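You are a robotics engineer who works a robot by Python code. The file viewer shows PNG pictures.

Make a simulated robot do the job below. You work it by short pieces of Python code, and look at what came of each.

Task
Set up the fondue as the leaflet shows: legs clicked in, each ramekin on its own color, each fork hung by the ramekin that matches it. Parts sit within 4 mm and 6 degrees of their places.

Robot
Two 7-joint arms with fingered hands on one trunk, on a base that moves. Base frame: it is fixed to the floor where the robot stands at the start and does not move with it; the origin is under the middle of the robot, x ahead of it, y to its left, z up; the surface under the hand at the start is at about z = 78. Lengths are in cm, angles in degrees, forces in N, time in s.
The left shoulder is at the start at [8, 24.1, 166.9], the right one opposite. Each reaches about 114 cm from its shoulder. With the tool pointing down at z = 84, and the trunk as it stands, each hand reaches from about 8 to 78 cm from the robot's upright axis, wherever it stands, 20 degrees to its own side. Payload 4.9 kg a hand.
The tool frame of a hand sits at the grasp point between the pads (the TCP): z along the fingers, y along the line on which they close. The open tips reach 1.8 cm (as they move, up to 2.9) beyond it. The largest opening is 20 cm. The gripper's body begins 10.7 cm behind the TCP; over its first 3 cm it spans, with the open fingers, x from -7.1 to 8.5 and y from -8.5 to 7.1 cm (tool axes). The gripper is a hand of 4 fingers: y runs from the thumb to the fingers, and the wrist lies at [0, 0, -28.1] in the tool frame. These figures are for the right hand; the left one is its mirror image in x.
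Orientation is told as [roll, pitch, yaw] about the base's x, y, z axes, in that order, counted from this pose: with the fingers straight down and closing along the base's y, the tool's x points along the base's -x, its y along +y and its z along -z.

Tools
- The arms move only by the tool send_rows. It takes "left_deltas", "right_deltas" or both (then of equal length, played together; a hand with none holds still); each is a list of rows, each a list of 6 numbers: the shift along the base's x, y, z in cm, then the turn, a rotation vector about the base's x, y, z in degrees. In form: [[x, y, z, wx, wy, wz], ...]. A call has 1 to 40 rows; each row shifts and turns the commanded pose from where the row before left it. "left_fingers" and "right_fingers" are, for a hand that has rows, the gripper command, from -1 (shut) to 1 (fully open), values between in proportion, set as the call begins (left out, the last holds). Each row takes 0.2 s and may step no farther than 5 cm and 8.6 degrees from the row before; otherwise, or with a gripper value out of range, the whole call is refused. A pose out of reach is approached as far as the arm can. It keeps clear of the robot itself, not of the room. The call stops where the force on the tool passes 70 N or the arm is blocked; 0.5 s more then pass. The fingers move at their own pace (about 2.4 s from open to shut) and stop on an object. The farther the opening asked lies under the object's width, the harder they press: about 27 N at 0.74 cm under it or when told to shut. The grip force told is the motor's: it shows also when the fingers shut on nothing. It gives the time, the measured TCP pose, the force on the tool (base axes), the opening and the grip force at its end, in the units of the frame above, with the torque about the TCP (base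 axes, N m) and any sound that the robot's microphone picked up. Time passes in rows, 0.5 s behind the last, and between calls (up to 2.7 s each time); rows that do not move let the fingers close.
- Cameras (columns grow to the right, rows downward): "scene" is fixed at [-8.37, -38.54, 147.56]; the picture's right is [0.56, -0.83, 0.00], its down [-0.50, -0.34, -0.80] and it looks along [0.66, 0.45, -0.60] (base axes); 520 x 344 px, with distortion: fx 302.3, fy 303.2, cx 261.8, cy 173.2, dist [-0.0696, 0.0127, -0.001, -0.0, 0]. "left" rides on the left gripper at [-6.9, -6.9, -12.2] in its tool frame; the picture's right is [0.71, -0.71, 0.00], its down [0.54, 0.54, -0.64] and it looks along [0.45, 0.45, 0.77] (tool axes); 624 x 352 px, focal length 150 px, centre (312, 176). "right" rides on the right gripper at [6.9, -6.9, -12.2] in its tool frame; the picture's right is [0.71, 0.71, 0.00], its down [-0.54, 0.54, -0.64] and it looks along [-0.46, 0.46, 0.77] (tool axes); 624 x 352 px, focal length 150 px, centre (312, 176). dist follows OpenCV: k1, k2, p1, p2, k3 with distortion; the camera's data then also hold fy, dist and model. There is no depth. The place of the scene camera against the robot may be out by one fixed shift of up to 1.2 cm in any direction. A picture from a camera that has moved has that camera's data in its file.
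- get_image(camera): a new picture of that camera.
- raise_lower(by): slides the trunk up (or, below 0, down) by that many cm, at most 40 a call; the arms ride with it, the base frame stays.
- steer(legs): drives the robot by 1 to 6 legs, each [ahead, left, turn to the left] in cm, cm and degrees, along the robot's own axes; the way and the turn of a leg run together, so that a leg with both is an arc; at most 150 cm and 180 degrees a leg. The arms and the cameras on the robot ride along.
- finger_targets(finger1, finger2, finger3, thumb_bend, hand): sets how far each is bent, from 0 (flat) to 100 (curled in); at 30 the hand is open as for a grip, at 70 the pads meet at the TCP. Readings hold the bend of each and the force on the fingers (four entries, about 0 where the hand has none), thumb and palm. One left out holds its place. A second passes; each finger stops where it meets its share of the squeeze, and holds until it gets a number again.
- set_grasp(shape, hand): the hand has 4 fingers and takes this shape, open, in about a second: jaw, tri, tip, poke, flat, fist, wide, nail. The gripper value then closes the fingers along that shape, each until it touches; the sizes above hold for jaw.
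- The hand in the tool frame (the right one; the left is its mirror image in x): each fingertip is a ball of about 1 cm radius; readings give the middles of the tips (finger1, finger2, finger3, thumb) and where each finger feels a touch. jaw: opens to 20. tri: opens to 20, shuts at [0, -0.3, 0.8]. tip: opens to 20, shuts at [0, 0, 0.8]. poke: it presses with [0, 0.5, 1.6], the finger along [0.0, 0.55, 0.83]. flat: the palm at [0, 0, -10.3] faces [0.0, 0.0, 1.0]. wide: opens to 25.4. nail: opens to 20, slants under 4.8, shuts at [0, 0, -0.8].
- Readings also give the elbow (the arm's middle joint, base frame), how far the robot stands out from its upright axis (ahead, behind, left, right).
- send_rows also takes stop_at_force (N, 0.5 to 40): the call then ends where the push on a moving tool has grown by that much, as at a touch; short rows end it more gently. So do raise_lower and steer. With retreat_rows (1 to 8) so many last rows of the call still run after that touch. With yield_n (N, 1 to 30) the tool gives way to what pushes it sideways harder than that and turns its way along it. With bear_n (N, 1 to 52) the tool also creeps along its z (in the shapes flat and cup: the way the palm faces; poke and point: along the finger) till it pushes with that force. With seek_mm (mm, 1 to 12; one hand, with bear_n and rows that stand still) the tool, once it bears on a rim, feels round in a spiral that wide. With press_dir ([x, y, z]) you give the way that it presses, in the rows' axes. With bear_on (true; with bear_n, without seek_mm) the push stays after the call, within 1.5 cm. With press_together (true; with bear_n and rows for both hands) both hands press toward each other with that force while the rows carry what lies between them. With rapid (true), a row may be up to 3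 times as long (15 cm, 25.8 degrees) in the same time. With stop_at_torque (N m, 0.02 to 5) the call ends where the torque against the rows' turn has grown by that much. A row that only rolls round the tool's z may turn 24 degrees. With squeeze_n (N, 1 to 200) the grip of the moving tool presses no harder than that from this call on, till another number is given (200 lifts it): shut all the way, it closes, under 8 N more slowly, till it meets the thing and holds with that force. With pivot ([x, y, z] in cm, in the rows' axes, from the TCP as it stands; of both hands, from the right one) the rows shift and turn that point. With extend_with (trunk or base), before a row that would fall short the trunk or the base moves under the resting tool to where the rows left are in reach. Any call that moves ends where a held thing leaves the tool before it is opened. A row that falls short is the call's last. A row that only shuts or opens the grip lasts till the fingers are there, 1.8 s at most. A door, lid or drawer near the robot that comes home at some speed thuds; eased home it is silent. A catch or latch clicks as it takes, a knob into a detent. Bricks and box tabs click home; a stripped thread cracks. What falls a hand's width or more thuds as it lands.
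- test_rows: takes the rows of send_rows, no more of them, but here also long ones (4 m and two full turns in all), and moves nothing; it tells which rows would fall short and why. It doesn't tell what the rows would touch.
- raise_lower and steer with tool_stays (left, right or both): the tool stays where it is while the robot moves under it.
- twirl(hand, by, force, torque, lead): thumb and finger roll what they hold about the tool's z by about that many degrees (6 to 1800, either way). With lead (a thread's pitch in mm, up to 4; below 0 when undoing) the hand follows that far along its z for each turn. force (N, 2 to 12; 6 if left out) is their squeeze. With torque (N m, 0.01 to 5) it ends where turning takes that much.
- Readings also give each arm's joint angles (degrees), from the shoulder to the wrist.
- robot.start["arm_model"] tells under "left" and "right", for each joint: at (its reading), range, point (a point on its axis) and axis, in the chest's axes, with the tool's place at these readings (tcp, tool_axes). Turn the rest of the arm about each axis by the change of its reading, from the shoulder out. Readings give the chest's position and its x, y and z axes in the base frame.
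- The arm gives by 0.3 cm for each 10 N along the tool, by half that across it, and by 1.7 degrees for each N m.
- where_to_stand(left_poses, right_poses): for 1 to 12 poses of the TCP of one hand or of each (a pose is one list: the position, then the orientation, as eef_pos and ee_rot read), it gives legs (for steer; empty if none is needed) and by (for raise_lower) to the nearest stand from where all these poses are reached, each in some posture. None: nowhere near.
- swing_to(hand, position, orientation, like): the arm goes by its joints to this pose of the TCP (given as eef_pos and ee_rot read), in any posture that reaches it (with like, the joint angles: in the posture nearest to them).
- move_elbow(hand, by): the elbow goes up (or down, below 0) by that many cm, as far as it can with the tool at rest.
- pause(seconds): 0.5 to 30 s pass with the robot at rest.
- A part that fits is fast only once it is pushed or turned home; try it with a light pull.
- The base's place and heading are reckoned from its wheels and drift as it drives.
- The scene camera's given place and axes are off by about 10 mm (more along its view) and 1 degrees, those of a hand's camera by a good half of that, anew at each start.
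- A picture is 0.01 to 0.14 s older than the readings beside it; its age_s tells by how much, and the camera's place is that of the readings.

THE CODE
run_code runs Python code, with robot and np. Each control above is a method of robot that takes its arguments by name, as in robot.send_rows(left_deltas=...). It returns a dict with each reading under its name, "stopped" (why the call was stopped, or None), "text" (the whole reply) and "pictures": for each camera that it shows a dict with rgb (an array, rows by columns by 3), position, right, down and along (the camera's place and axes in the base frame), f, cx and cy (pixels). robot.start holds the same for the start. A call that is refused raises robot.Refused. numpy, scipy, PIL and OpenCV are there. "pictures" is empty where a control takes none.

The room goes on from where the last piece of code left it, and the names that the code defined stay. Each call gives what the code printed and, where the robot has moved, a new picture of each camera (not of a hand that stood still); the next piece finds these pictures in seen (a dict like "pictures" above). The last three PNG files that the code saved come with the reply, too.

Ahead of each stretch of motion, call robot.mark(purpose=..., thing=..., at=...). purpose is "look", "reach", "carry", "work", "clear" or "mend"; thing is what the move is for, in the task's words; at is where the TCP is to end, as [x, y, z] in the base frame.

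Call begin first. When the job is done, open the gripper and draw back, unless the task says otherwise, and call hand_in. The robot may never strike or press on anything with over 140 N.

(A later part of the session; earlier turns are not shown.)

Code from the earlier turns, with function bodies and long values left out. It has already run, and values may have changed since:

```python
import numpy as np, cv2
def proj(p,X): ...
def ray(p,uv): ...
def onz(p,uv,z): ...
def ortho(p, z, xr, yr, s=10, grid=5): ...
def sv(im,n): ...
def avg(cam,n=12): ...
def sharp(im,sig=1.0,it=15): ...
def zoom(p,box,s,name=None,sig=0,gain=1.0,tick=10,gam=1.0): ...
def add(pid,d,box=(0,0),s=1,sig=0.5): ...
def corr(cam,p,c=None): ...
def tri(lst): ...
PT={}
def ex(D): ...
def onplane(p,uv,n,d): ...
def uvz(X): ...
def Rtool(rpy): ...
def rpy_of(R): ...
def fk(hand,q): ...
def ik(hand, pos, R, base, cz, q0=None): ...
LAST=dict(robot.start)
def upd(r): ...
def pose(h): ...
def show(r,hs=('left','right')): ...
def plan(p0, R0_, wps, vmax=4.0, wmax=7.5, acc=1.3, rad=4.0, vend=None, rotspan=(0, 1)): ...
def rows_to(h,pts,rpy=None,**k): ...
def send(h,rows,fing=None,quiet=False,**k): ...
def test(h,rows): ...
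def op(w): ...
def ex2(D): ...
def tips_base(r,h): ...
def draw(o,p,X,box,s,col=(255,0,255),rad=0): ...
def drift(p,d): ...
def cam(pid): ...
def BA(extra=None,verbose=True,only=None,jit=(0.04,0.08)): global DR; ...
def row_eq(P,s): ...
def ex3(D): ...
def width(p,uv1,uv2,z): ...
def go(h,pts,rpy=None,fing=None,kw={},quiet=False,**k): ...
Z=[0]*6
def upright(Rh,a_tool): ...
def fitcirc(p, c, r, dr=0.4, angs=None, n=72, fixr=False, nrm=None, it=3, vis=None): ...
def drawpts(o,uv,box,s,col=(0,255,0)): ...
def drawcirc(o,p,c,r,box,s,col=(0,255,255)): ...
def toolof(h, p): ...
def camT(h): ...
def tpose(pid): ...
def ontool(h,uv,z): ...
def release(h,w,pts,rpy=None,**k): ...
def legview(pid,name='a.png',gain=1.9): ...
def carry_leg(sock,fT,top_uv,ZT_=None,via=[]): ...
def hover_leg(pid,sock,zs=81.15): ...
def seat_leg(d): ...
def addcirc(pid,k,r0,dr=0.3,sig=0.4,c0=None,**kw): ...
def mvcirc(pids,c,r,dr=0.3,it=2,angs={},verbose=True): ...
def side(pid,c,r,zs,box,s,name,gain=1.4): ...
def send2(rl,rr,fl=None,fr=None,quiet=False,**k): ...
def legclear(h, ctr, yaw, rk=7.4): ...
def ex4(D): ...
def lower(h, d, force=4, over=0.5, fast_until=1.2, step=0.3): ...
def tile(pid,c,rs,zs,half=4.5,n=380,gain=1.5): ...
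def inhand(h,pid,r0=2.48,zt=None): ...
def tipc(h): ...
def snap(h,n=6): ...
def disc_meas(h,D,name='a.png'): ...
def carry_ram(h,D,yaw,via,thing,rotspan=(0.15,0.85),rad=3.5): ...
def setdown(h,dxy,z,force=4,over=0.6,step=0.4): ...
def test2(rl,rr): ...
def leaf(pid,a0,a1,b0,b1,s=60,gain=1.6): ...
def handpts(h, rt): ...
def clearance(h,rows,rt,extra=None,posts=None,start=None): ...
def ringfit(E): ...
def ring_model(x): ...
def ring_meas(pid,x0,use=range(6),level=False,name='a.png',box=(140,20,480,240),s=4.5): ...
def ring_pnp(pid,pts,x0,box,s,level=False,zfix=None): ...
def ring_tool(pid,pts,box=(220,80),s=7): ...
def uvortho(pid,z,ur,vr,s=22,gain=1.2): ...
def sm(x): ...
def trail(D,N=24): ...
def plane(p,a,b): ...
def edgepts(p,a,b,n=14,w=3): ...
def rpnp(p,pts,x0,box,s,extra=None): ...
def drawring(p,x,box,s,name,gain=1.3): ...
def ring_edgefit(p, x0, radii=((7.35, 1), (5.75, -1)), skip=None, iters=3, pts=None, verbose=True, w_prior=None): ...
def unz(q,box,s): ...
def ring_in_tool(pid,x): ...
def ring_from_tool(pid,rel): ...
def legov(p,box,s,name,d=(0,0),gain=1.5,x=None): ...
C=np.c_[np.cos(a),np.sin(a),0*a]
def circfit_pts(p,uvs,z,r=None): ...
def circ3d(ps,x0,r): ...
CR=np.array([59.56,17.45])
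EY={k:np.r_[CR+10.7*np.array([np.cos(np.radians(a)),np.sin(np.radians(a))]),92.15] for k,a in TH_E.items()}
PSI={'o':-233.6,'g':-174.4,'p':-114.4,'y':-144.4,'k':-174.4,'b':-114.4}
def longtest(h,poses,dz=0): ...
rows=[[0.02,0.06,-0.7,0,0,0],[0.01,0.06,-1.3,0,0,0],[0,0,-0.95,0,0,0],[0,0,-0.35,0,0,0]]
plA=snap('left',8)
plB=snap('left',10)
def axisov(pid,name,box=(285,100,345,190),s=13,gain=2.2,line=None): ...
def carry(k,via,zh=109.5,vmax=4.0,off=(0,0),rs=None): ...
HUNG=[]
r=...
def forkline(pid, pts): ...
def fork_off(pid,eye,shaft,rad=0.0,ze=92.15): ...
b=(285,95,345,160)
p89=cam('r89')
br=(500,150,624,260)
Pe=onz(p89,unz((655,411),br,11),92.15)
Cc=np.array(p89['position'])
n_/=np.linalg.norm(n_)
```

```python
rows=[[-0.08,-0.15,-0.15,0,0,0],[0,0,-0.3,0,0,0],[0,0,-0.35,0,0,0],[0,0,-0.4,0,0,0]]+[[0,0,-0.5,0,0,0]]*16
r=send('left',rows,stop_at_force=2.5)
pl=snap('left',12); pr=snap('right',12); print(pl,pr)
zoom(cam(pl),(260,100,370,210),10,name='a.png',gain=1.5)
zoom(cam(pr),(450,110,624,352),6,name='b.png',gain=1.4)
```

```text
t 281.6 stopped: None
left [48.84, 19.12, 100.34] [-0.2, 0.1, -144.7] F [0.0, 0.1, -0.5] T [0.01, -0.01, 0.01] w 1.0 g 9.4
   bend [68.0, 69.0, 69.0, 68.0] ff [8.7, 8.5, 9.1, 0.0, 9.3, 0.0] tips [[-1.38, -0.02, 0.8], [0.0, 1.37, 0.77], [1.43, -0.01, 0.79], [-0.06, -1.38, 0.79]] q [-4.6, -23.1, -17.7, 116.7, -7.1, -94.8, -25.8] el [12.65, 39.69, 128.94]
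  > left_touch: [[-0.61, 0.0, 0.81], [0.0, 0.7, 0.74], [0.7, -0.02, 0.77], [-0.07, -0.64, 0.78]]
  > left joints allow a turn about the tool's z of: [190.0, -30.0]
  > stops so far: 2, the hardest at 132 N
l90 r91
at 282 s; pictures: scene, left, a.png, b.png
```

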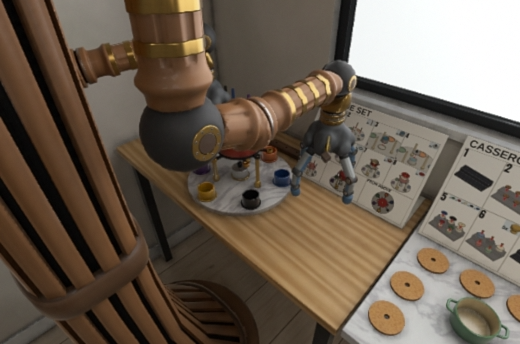

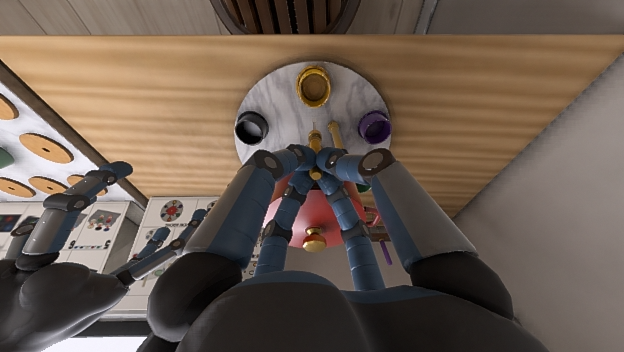

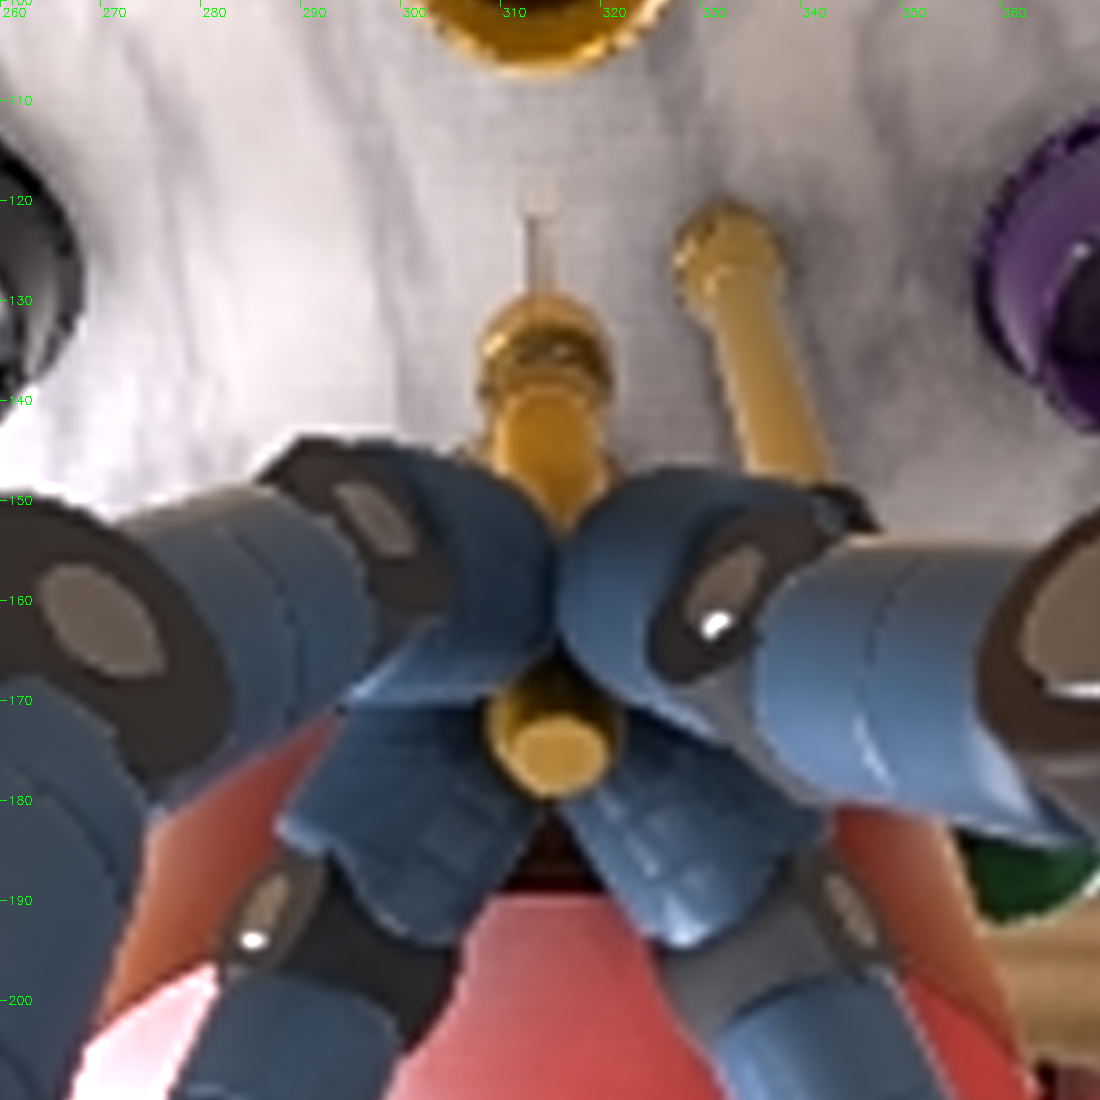

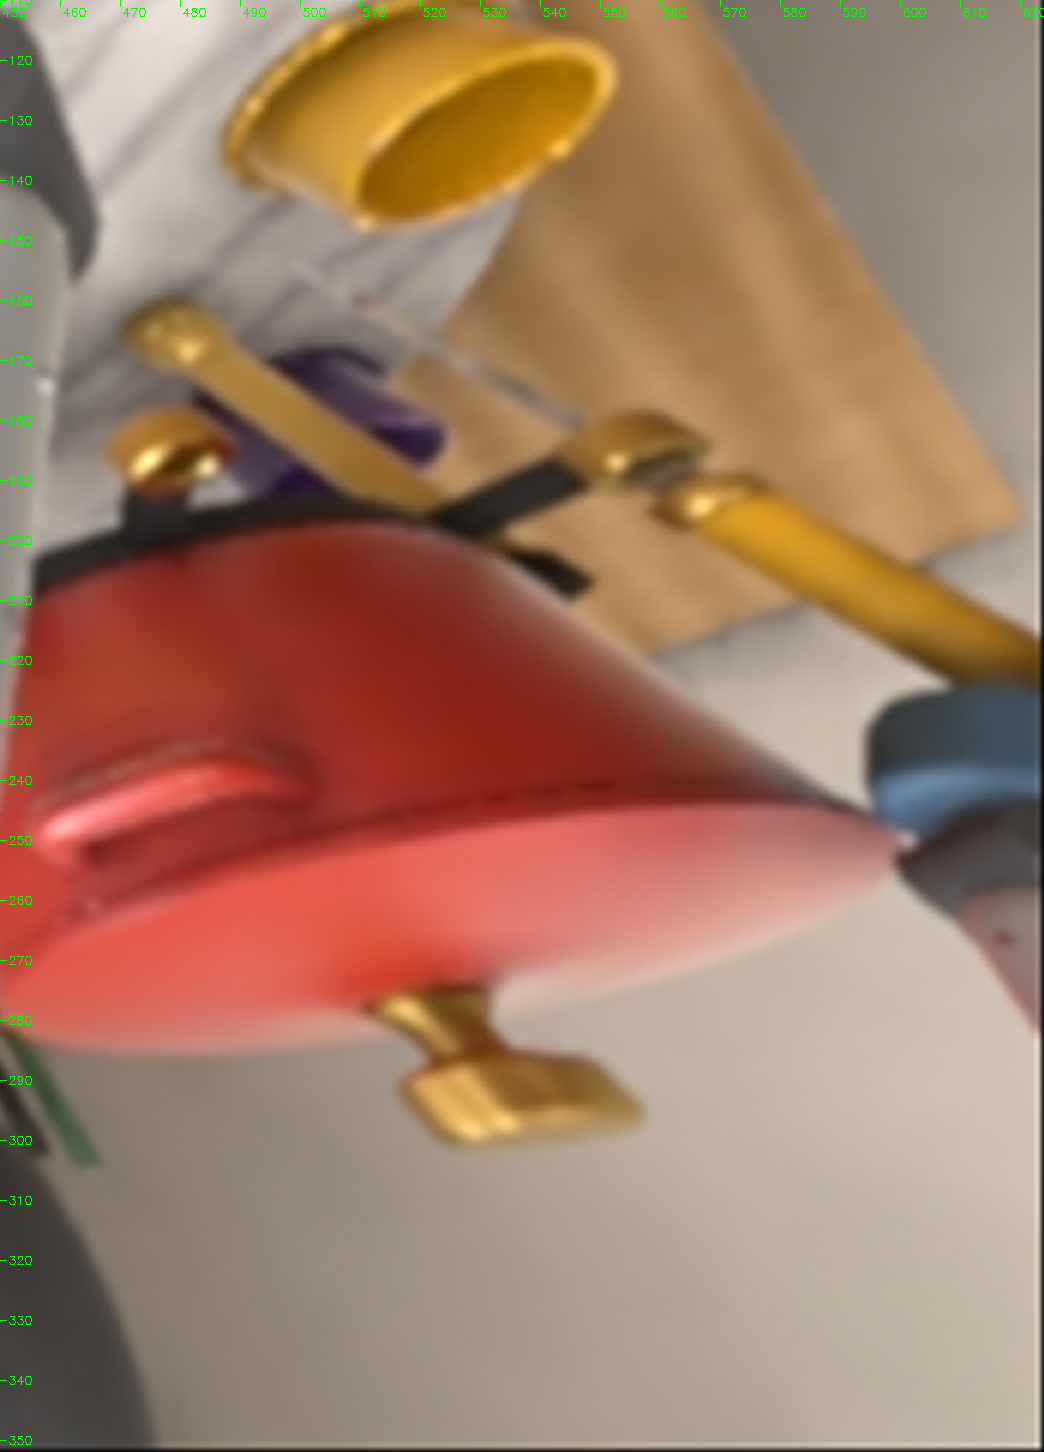

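```python
p91=cam('r91'); br=(535,168,595,212); s_=24
o=zoom(p91,br,s_,gain=1.4)
e=onz(p91,unz((655,411),(500,150,624,260),11),92.15); print(e)
for z,r0,col in ((92.15,0.97,(0,255,0)),(91.35,0.97,(0,255,0)),(92.85,0.85,(0,0,255)),(93.25,0.85,(255,0,0))):
    draw(o,p91,np.r_[e[:2],z]+C[::2]*r0,br,s_,col=col)
sv(o,'a.png')
p77=cam('l77'); bb=(282,235,312,265); o=zoom(p77,bb,30,gain=2.2); F=np.array(PT['Fyc'])
for z,r0,col in ((88.65,0.85,(0,0,255)),(89.05,0.85,(255,0,0))): draw(o,p77,np.r_[F[:2],z]+C[::2]*r0,bb,30,col=col)
sv(o,'b.png')
# lid edge drawn into the left picture, with finger-plane geometry
p90=cam('l90'); Pt,Rt=tpose('l90'); bb=(255,160,375,250); o=zoom(p90,bb,11,gain=1.6)
draw(o,p90,np.r_[59.62,17.45,99.5]+C*7.75,bb,11,col=(0,255,0))
for z in (0.8,0,-1,-2):
    X=[Pt+Rt@np.array([r_,0,z]) for r_ in (1,2,3,4,5)]+[Pt+Rt@np.array([0,r_,z]) for r_ in (1,2,3,4,5)]
    draw(o,p90,np.array(X),bb,11,col={0.8:(255,255,255),0:(255,255,0),-1:(255,0,255),-2:(0,255,255)}[z])
sv(o,'c.png')
```

```text
[49.04142705 19.56824392 92.15      ]
at 282 s; pictures: a.png, b.png, c.png
```

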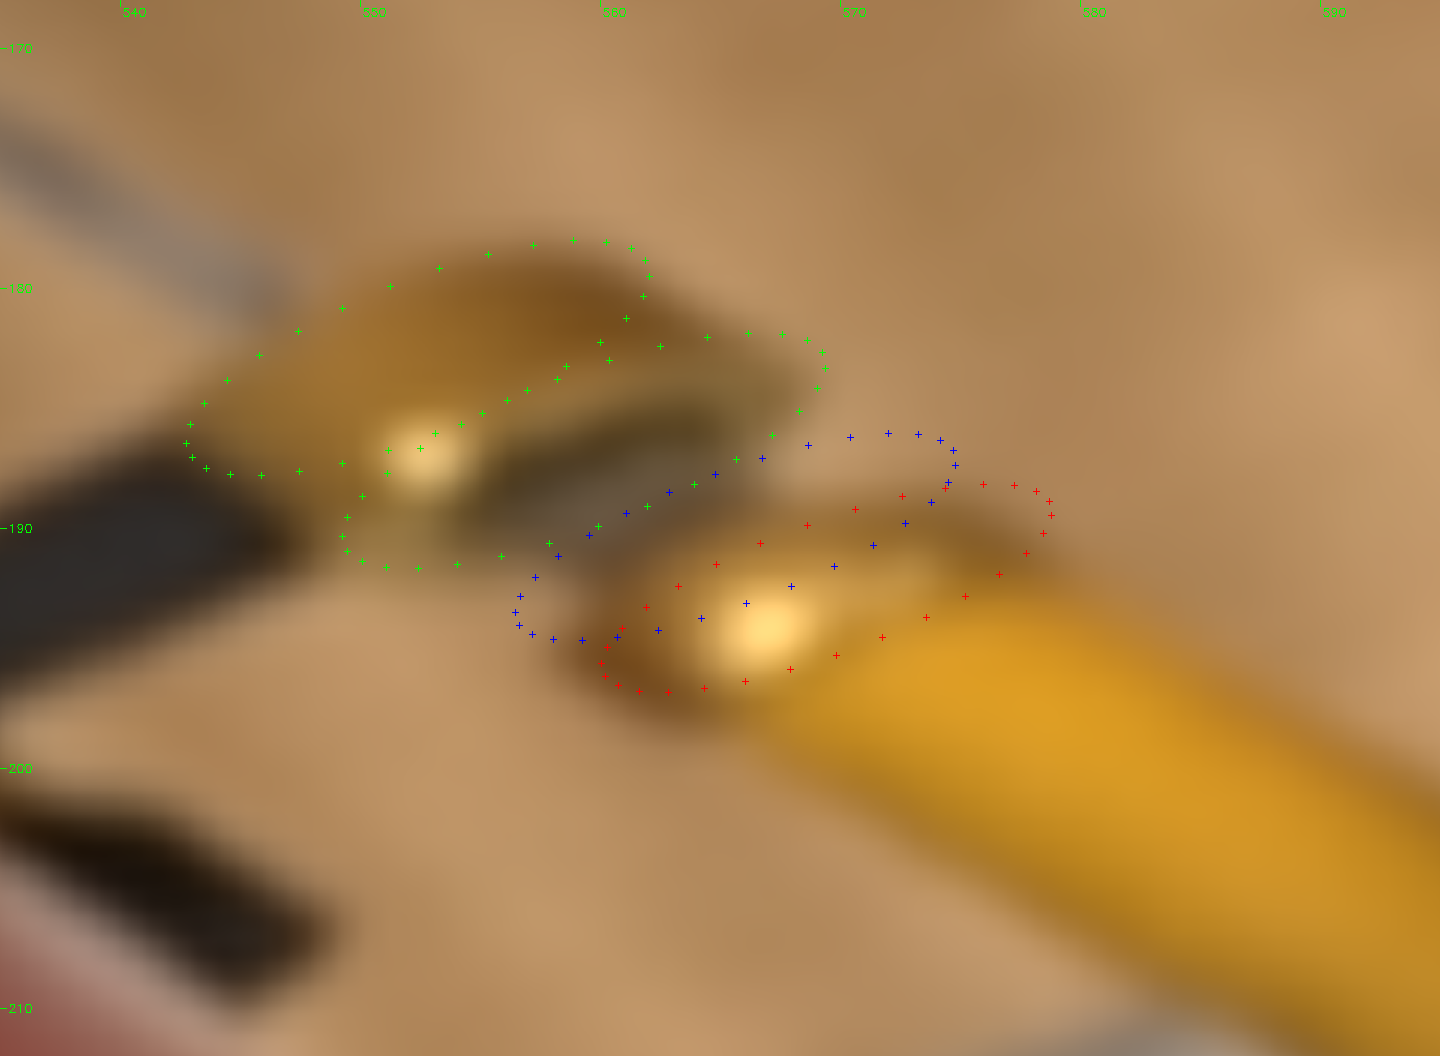

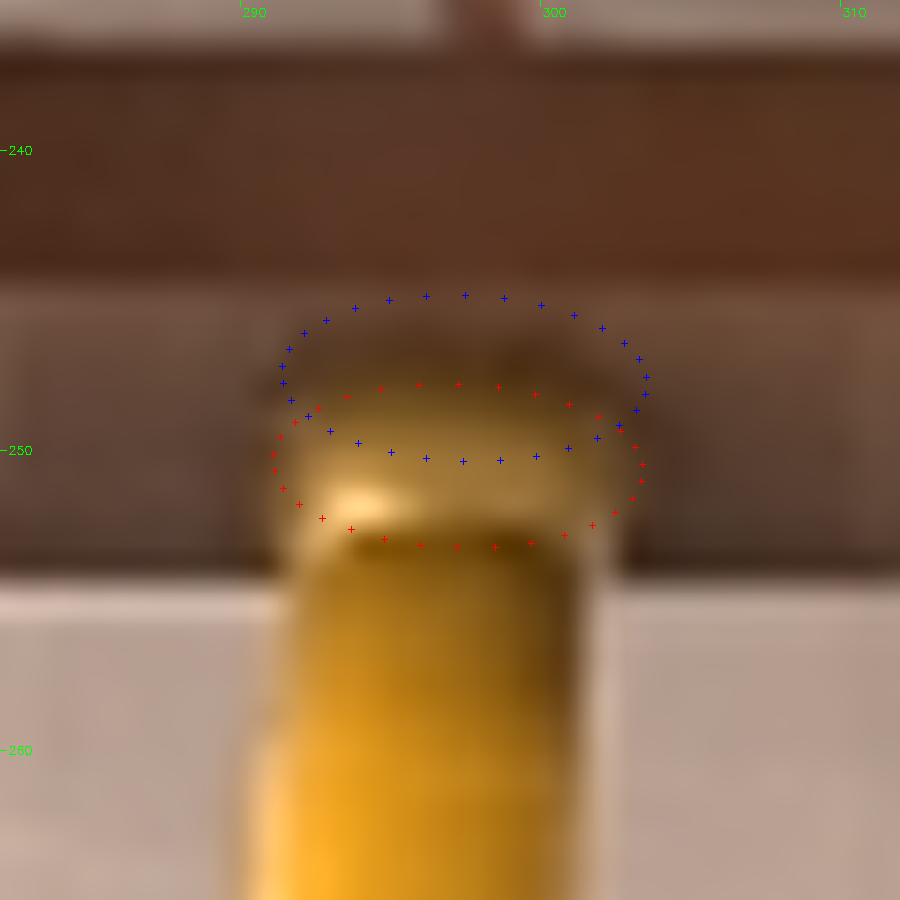

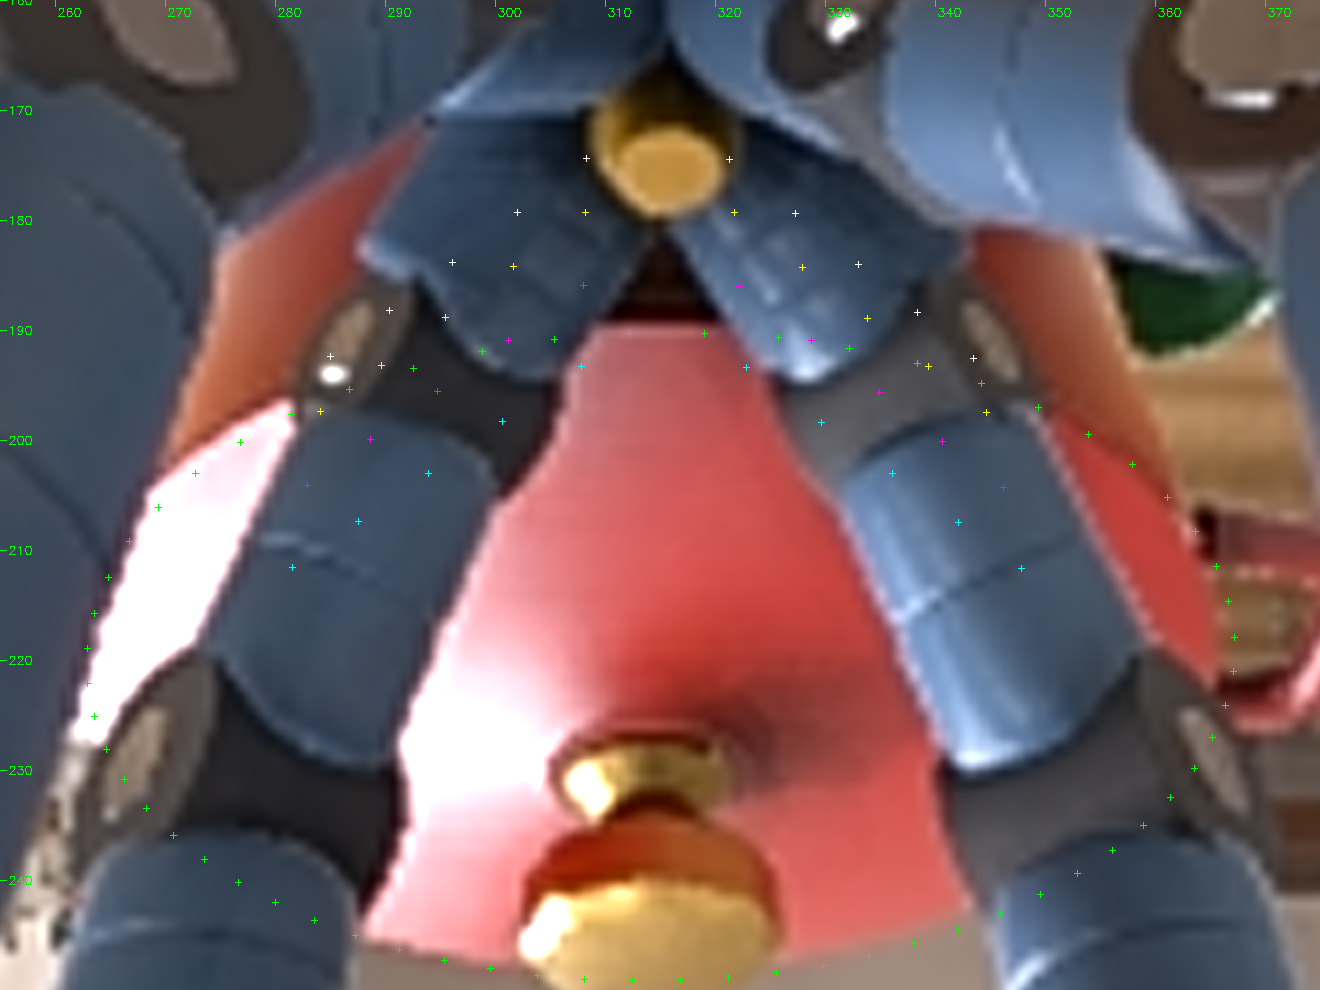

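```python
r=send('left',[[-0.05,0.0,-0.25,0,0,0],[-0.04,0,-0.15,0,0,0],[0,0,-0.12,0,0,0]],stop_at_force=2)
robot.mark(purpose='clear',thing='yellow fork',at=[48.8,19.1,104])
r=send('left',[Z,Z],fing=op(1.9))
pl=snap('left',8); pr=snap('right',12); print(pl,pr)
zoom(cam(pl),(260,100,370,210),10,name='a.png',gain=1.5)
zoom(cam(pr),(480,140,624,300),8,name='b.png',gain=1.4)
```

```text
t 282.6 stopped: None
left [48.82, 19.13, 99.94] [-0.2, 0.1, -144.7] F [0.3, -0.4, 0.0] T [0.02, 0.01, 0.0] w 0.98 g 10.2
   bend [68.0, 69.0, 69.0, 68.0] ff [8.7, 8.5, 9.1, 0.1, 9.6, 0.1] tips [[-1.38, -0.02, 0.8], [0.0, 1.37, 0.77], [1.43, -0.01, 0.79], [-0.06, -1.38, 0.79]] q [-4.6, -23.1, -17.7, 116.1, -7.1, -94.1, -25.6] el [12.58, 39.62, 129.32]
  > left_touch: [[-0.7, 0.06, 0.82], [0.04, 0.73, 0.77], [0.66, 0.0, 0.75], [0.07, -0.77, 0.81]]
  > left joints allow a turn about the tool's z of: [190.0, -30.0]
  > stops so far: 2, the hardest at 132 N
t 284.1 stopped: None
left [48.87, 19.17, 99.89] [-0.2, 0.1, -144.7] F [-0.1, 0.4, -0.5] T [-0.01, 0.0, 0.01] w 1.91 g 0.1
   bend [67.0, 66.0, 67.0, 66.0] ff [0.0, 0.0, 0.0, 0.1, 0.0, 0.0] tips [[-1.89, 0.03, 0.76], [0.01, 1.91, 0.84], [1.87, -0.06, 0.83], [0.0, -2.0, 0.9]] q [-4.6, -23.1, -17.6, 116.0, -7.1, -94.0, -25.7] el [12.65, 39.61, 129.29]
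  > left_mean force: [0.15, 0.21, -0.35]
  > right_mean force: [-0.09, -0.08, 0.03]
  > left joints allow a turn about the tool's z of: [190.0, -30.0]
  > stops so far: 2, the hardest at 132 N
l92 r93
at 284 s; pictures: scene, left, a.png, b.png
```

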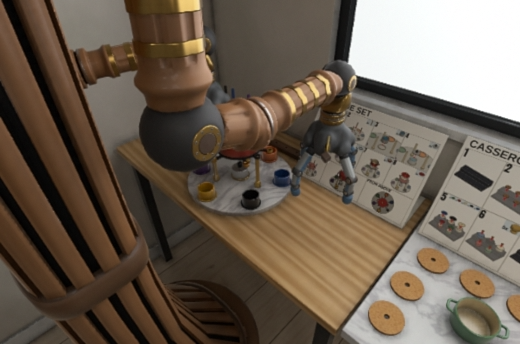

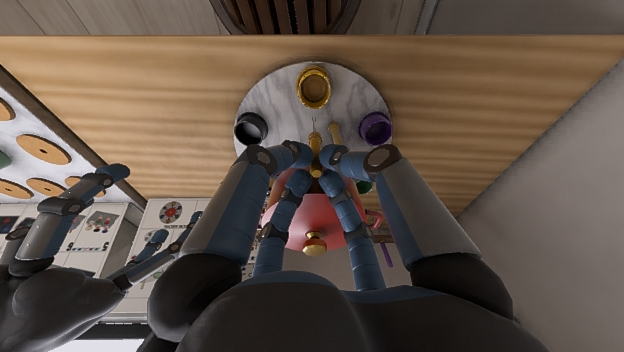

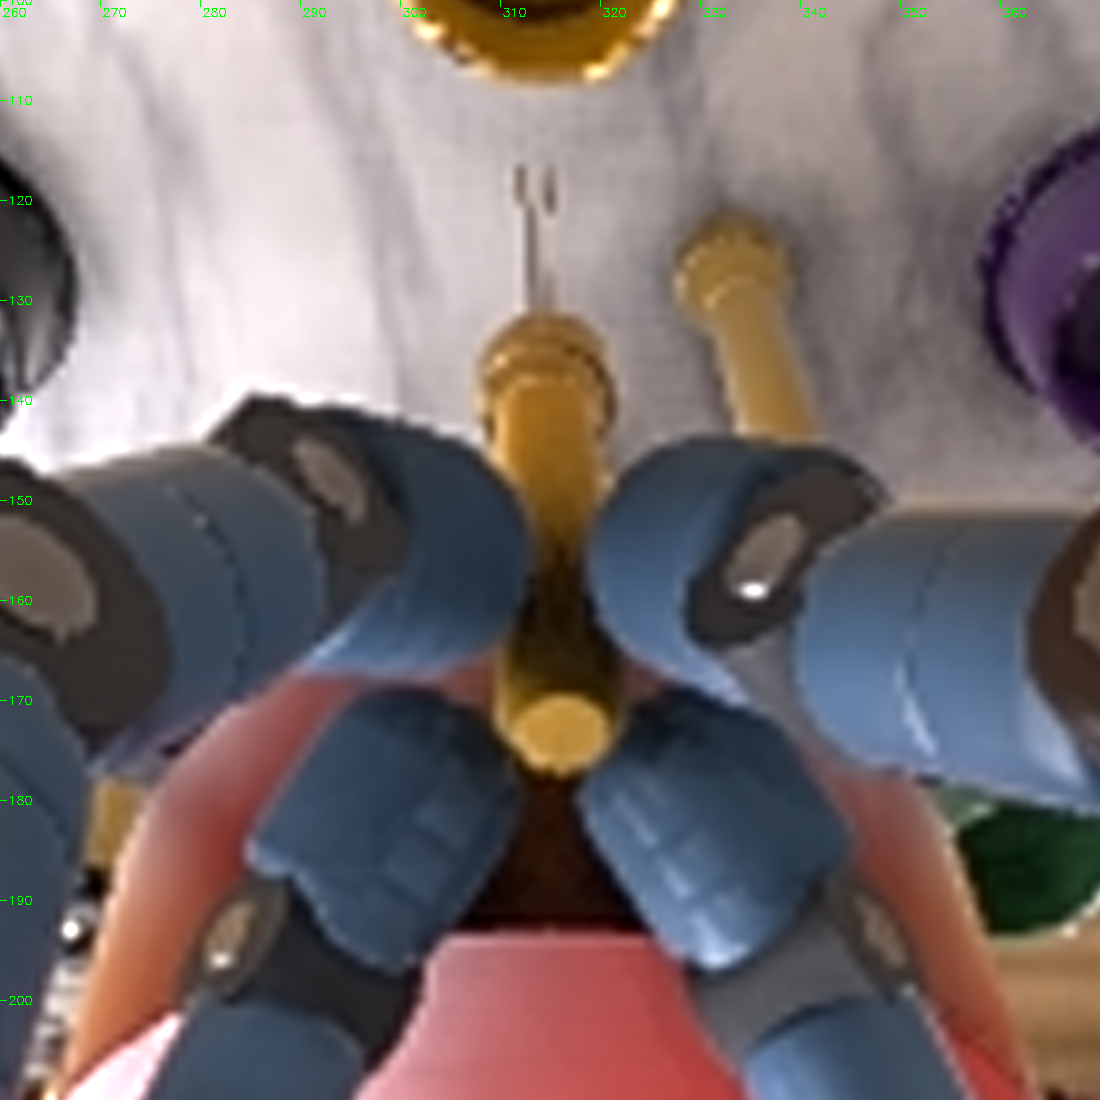

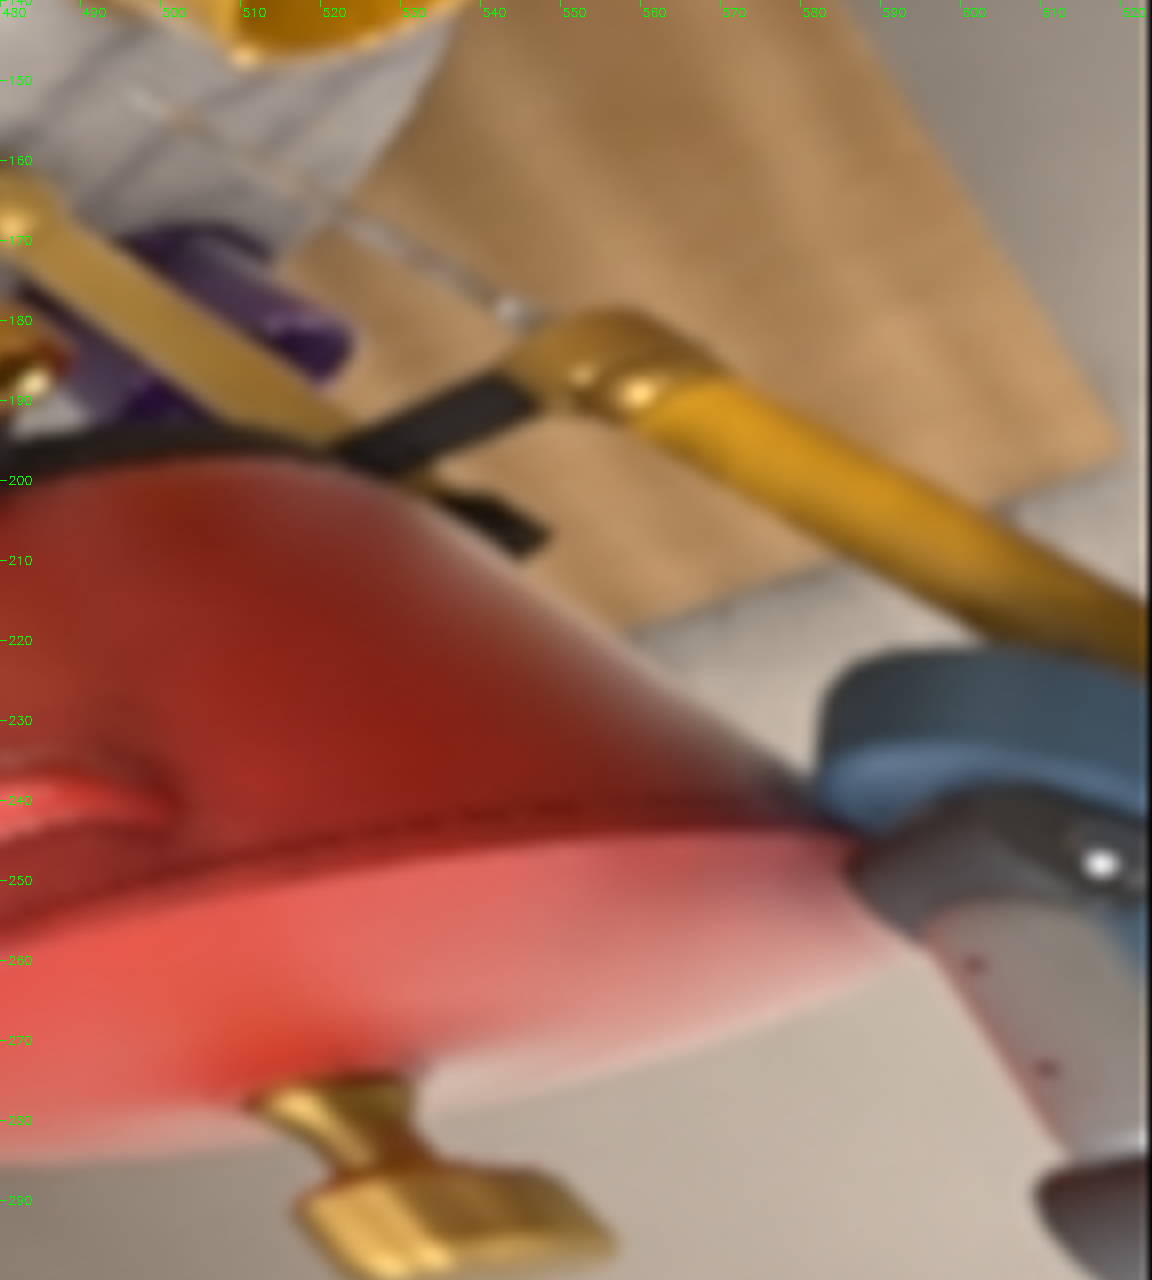

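```python
def tofork(k,name,via,zh=99.6):
    r=send('left',[[0,0,0.5,0,0,0],[0,0,1.3,0,0,0],[0,0,1.2,0,0,0]],quiet=True)
    F=np.array(PT['F%sc'%k]); tgt=np.array([F[0]-0.05,F[1]+0.1,zh]); PL=np.array(LAST['left_eef_pos'])
    rl=rows_to('left',via+[tgt],[0,0,-143.6],vmax=4.5)
    path=np.vstack([PL,PL+np.cumsum(np.array(rl)[:,:3],0)]); fine=np.vstack([np.linspace(a,b,6) for a,b in zip(path[:-1],path[1:])])
    d=np.linalg.norm(fine[:,:2]-CR,axis=1)
    zk=fine[d<8,2].min() if (d<8).any() else 999; zr=fine[d<16.5,2].min()
    print('rows',len(rl),'z over knob',round(zk,1),'z over ring',round(zr,1),'min z',fine[:,2].min().round(1))
    assert zk>105.3 and zr>102.4
    robot.mark(purpose='reach',thing=name,at=[float(tgt[0]),float(tgt[1]),96.2])
    r=send('left',rl,fing=op(4.0))
    pl=snap('left',10); print(pl)
    p=cam(pl); box=(280,100,350,170); o=zoom(p,box,16,gain=2.2)
    for z,r0,col in ((96.3,0.42,(255,0,0)),(95.9,0.68,(0,0,255)),(89.05,0.85,(0,255,0))): draw(o,p,np.r_[F[:2],z]+C[::2]*r0,box,16,col=col)
    sv(o,'a.png'); print('picture TCP',tpose(pl)[0].round(2),'fork',F[:2])
    return pl
HUNG=['y']
pl=tofork('k','black fork',[[52,22,106.8],[78,40.5,105]])
pr=snap('right',12); zoom(cam(pr),(450,110,624,320),6,name='b.png',gain=1.4)
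```

```text
rows 16 z over knob 999 z over ring 102.8 min z 99.6
t 289.4 stopped: None
left [90.7, 49.31, 99.75] [-0.2, -0.2, -143.4] F [0.4, 1.1, 0.4] T [0.02, -0.02, 0.01] w 4.05 g 0.0
   bend [62.0, 62.0, 62.0, 62.0] ff [0.1, 0.0, 0.0, 0.1, 0.0, 0.1] tips [[-3.0, 0.06, 0.77], [0.01, 2.87, 0.8], [2.99, 0.03, 0.81], [-0.03, -3.01, 0.81]] q [15.8, 26.8, 5.1, 60.8, -2.4, -87.5, -65.1] el [50.1, 40.99, 133.92]
  > left joints allow a turn about the tool's z of: [110.0, -260.0]
  > stops so far: 2, the hardest at 132 N
l94
picture TCP [90.76 49.28 99.7 ] fork [90.465772   49.12443358]
at 289 s; pictures: scene, left, a.png, b.png
```

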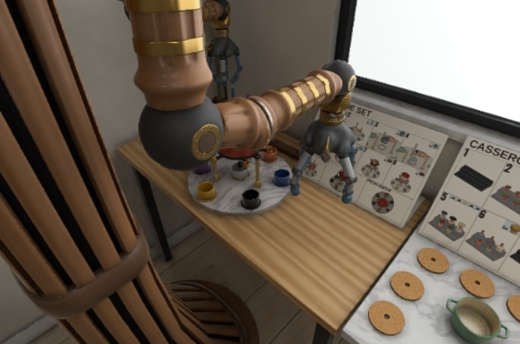

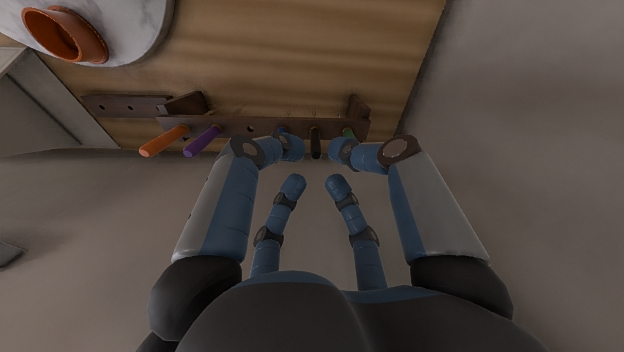

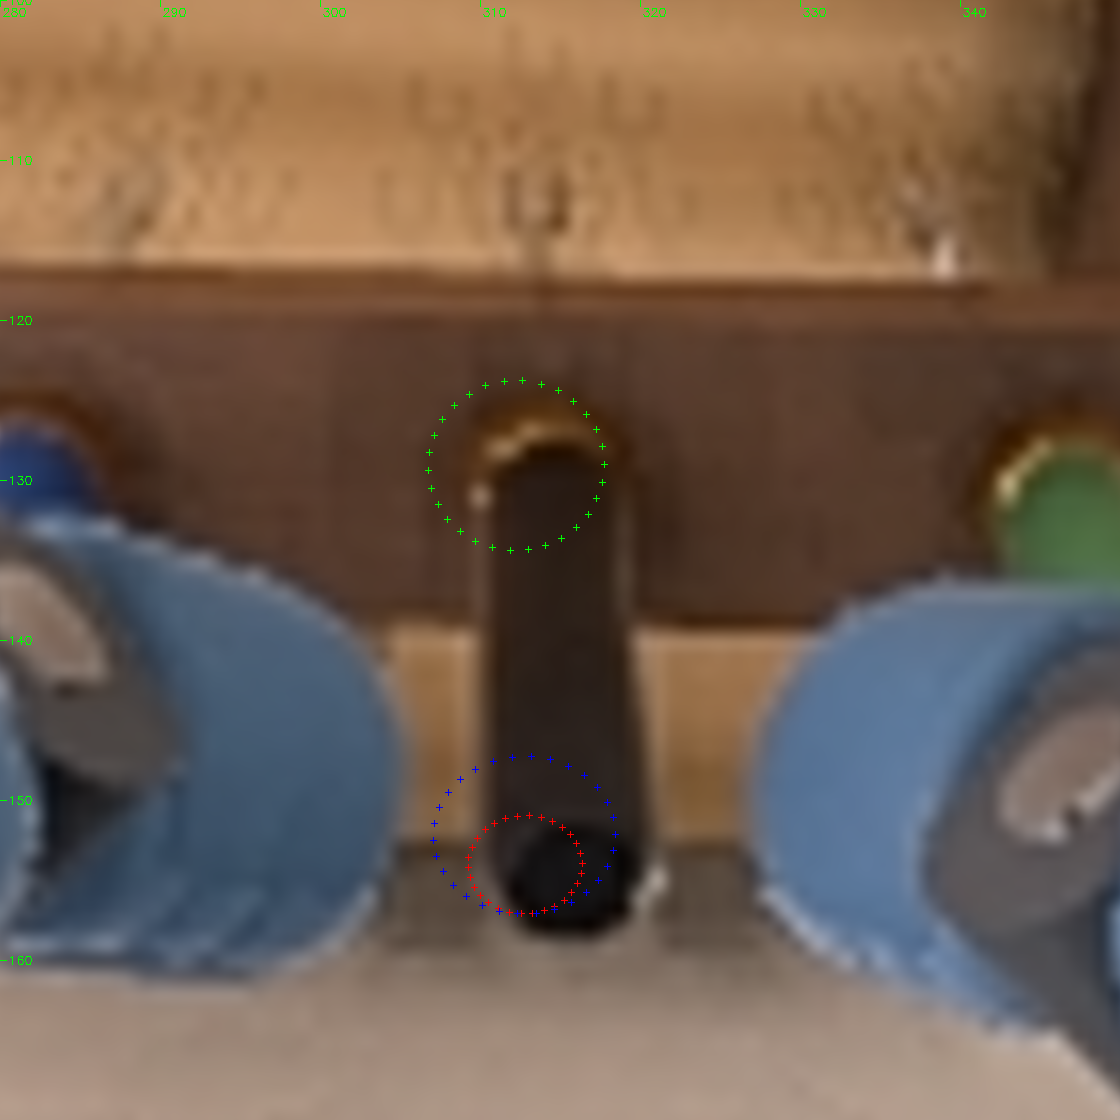

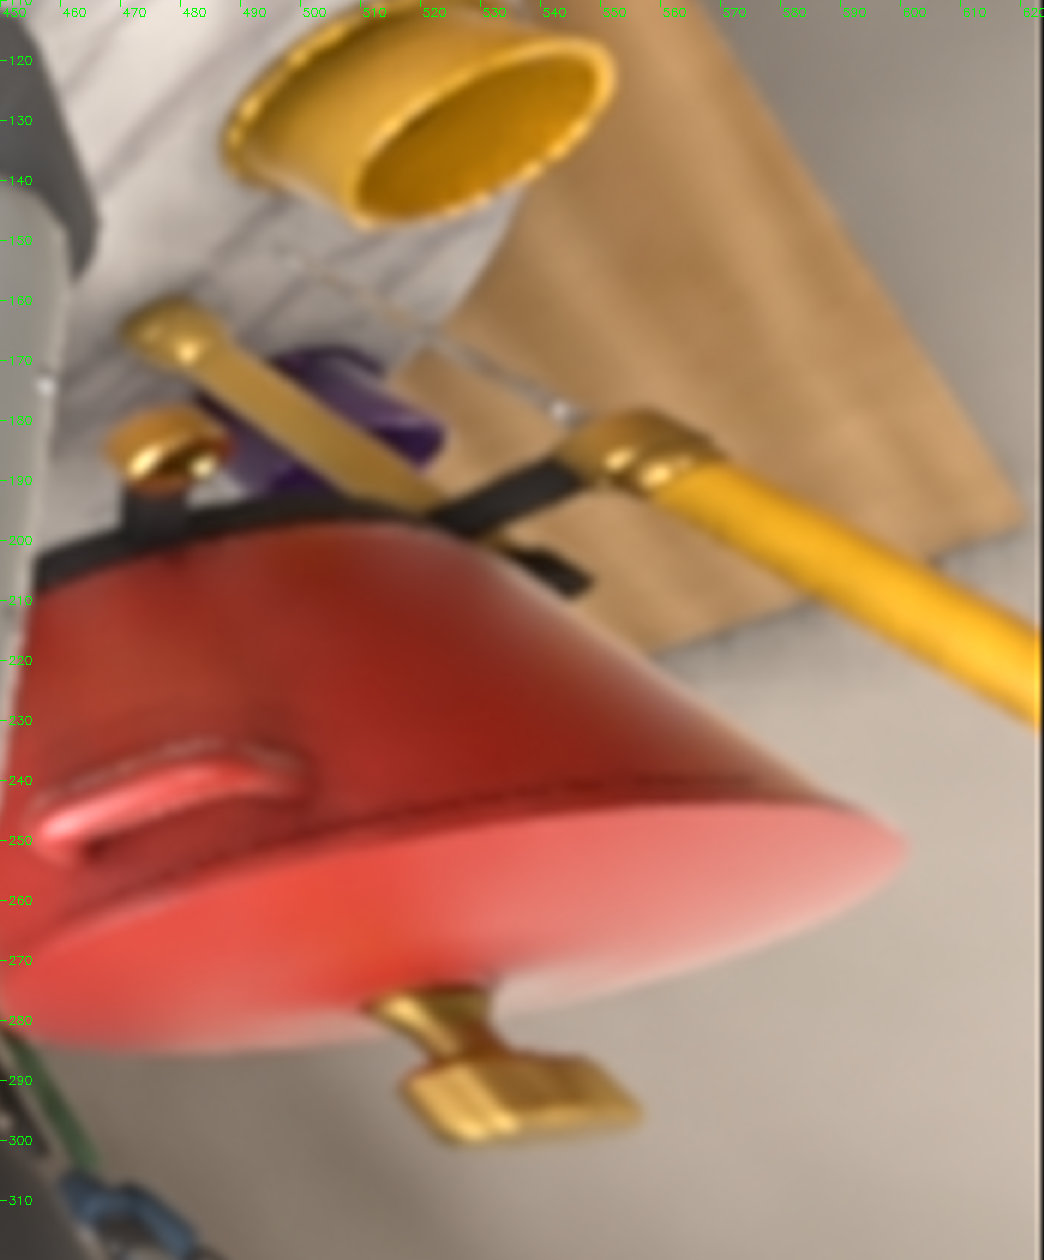

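```python
def pick(pid,q,k,name,zg=96.25,box=(280,100,350,170),s=16):
    p=cam(pid); Pt,Rt=tpose(pid); X=onz(p,unz(q,box,s),96.25); t=Rt.T@(X-Pt)
    d=(Rt@np.array([t[0],t[1],0]))[:2]; z0=(Pt[2]+LAST['left_eef_pos'][2])/2; dz=zg-z0
    d=d+Rt[:2,2]*t[2]
    print('fork top in tool',t.round(2),'shift',d.round(2),'dz',round(dz,2)); assert np.linalg.norm(d)<0.7
    rows=[[d[0]*f,d[1]*f,dz*g,0,0,0] for f,g in ((0.5,0.2),(0.5,0.4),(0,0.29),(0,0.11))]
    r=send('left',rows,fing=op(3.2),quiet=True)
    r=send('left',[Z]*5,fing=-1,squeeze_n=10,quiet=True)
    print('grip at',r['left_eef_pos'],'w',r['left_gripper_width'],r['left_finger forces'],'F',r['left_contact_force'])
    assert 0.7<r['left_gripper_width']<1.5
    pa=snap('left',6)
    robot.mark(purpose='carry',thing=name,at=[float(EY[k][0]),float(EY[k][1]),99.8])
    r=send('left',[[0,0,0.5,0,0,0]]*21,stop_at_force=4,quiet=True)
    print('out',r['left_eef_pos'],r['stopped'],r['left_finger forces'])
    return r,pa
def hoverlook(k,rbox=None):
    pl=snap('left',12); pr=snap('right',12); print(pl,pr)
    axisov(pl,'a.png',box=(285,95,345,160),s=18,gain=1.5)
    if rbox is None:
        uv=np.ravel(proj(cam(pr),EY[k])); rbox=(int(uv[0])-30,int(uv[1])-25,int(uv[0])+60,int(uv[1])+65)
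    print('rbox',rbox); zoom(cam(pr),rbox,12,name='b.png',gain=1.4)
    return pl,pr,rbox
r,pa=pick('l94',(568,879),'k','black fork')
if not r['stopped']:
    rl=carry('k',[[82,46,110.5],[74,15,110.5],[66,3.8,110.5],[54,4,110.5]])
    test2(rl,[Z]*len(rl))
    r=send('left',rl)
    pl,pr,rbox=hoverlook('k')
```

```text
fork top in tool [-0.08 -0.16  3.45] shift [-0.17  0.1 ] dz -3.47
grip at [90.57, 49.38, 96.16] w 0.79 [7.1, 7.1, 6.2, 0.0, 7.0, 0.1] F [0.3, 0.1, -0.3]
out [90.37, 49.5, 106.57] None [7.0, 7.2, 6.0, 0.0, 7.4, 0.0]
rows 21 min r 10.7 handles 2.7 hung 10.7 rack forks 4.5 min z near ring 109.5
21 min gap 24.8 every row is in reach
t 302.8 stopped: None
left [52.78, 9.09, 109.56] [0.1, 0.2, -174.5] F [0.6, 0.0, -0.1] T [0.01, 0.01, 0.02] w 0.82 g 10.4
   bend [69.0, 68.0, 68.0, 68.0] ff [9.3, 9.9, 7.9, 0.0, 9.9, 0.1] tips [[-1.29, -0.02, 0.79], [0.05, 1.37, 0.79], [1.38, 0.06, 0.83], [0.06, -1.3, 0.74]] q [-18.8, -7.7, -18.2, 117.8, -2.6, -110.2, -40.0] el [23.94, 37.44, 127.28]
  > left_touch: [[-0.55, -0.02, 0.76], [-0.02, 0.7, 0.85], [0.76, -0.17, 0.78], [0.01, -0.59, 0.84]]
  > left joints allow a turn about the tool's z of: [130.0, -220.0]
  > stops so far: 2, the hardest at 132 N
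l97 r98
rbox (450, 161, 540, 251)
at 303 s; pictures: scene, left, a.png, b.png
```

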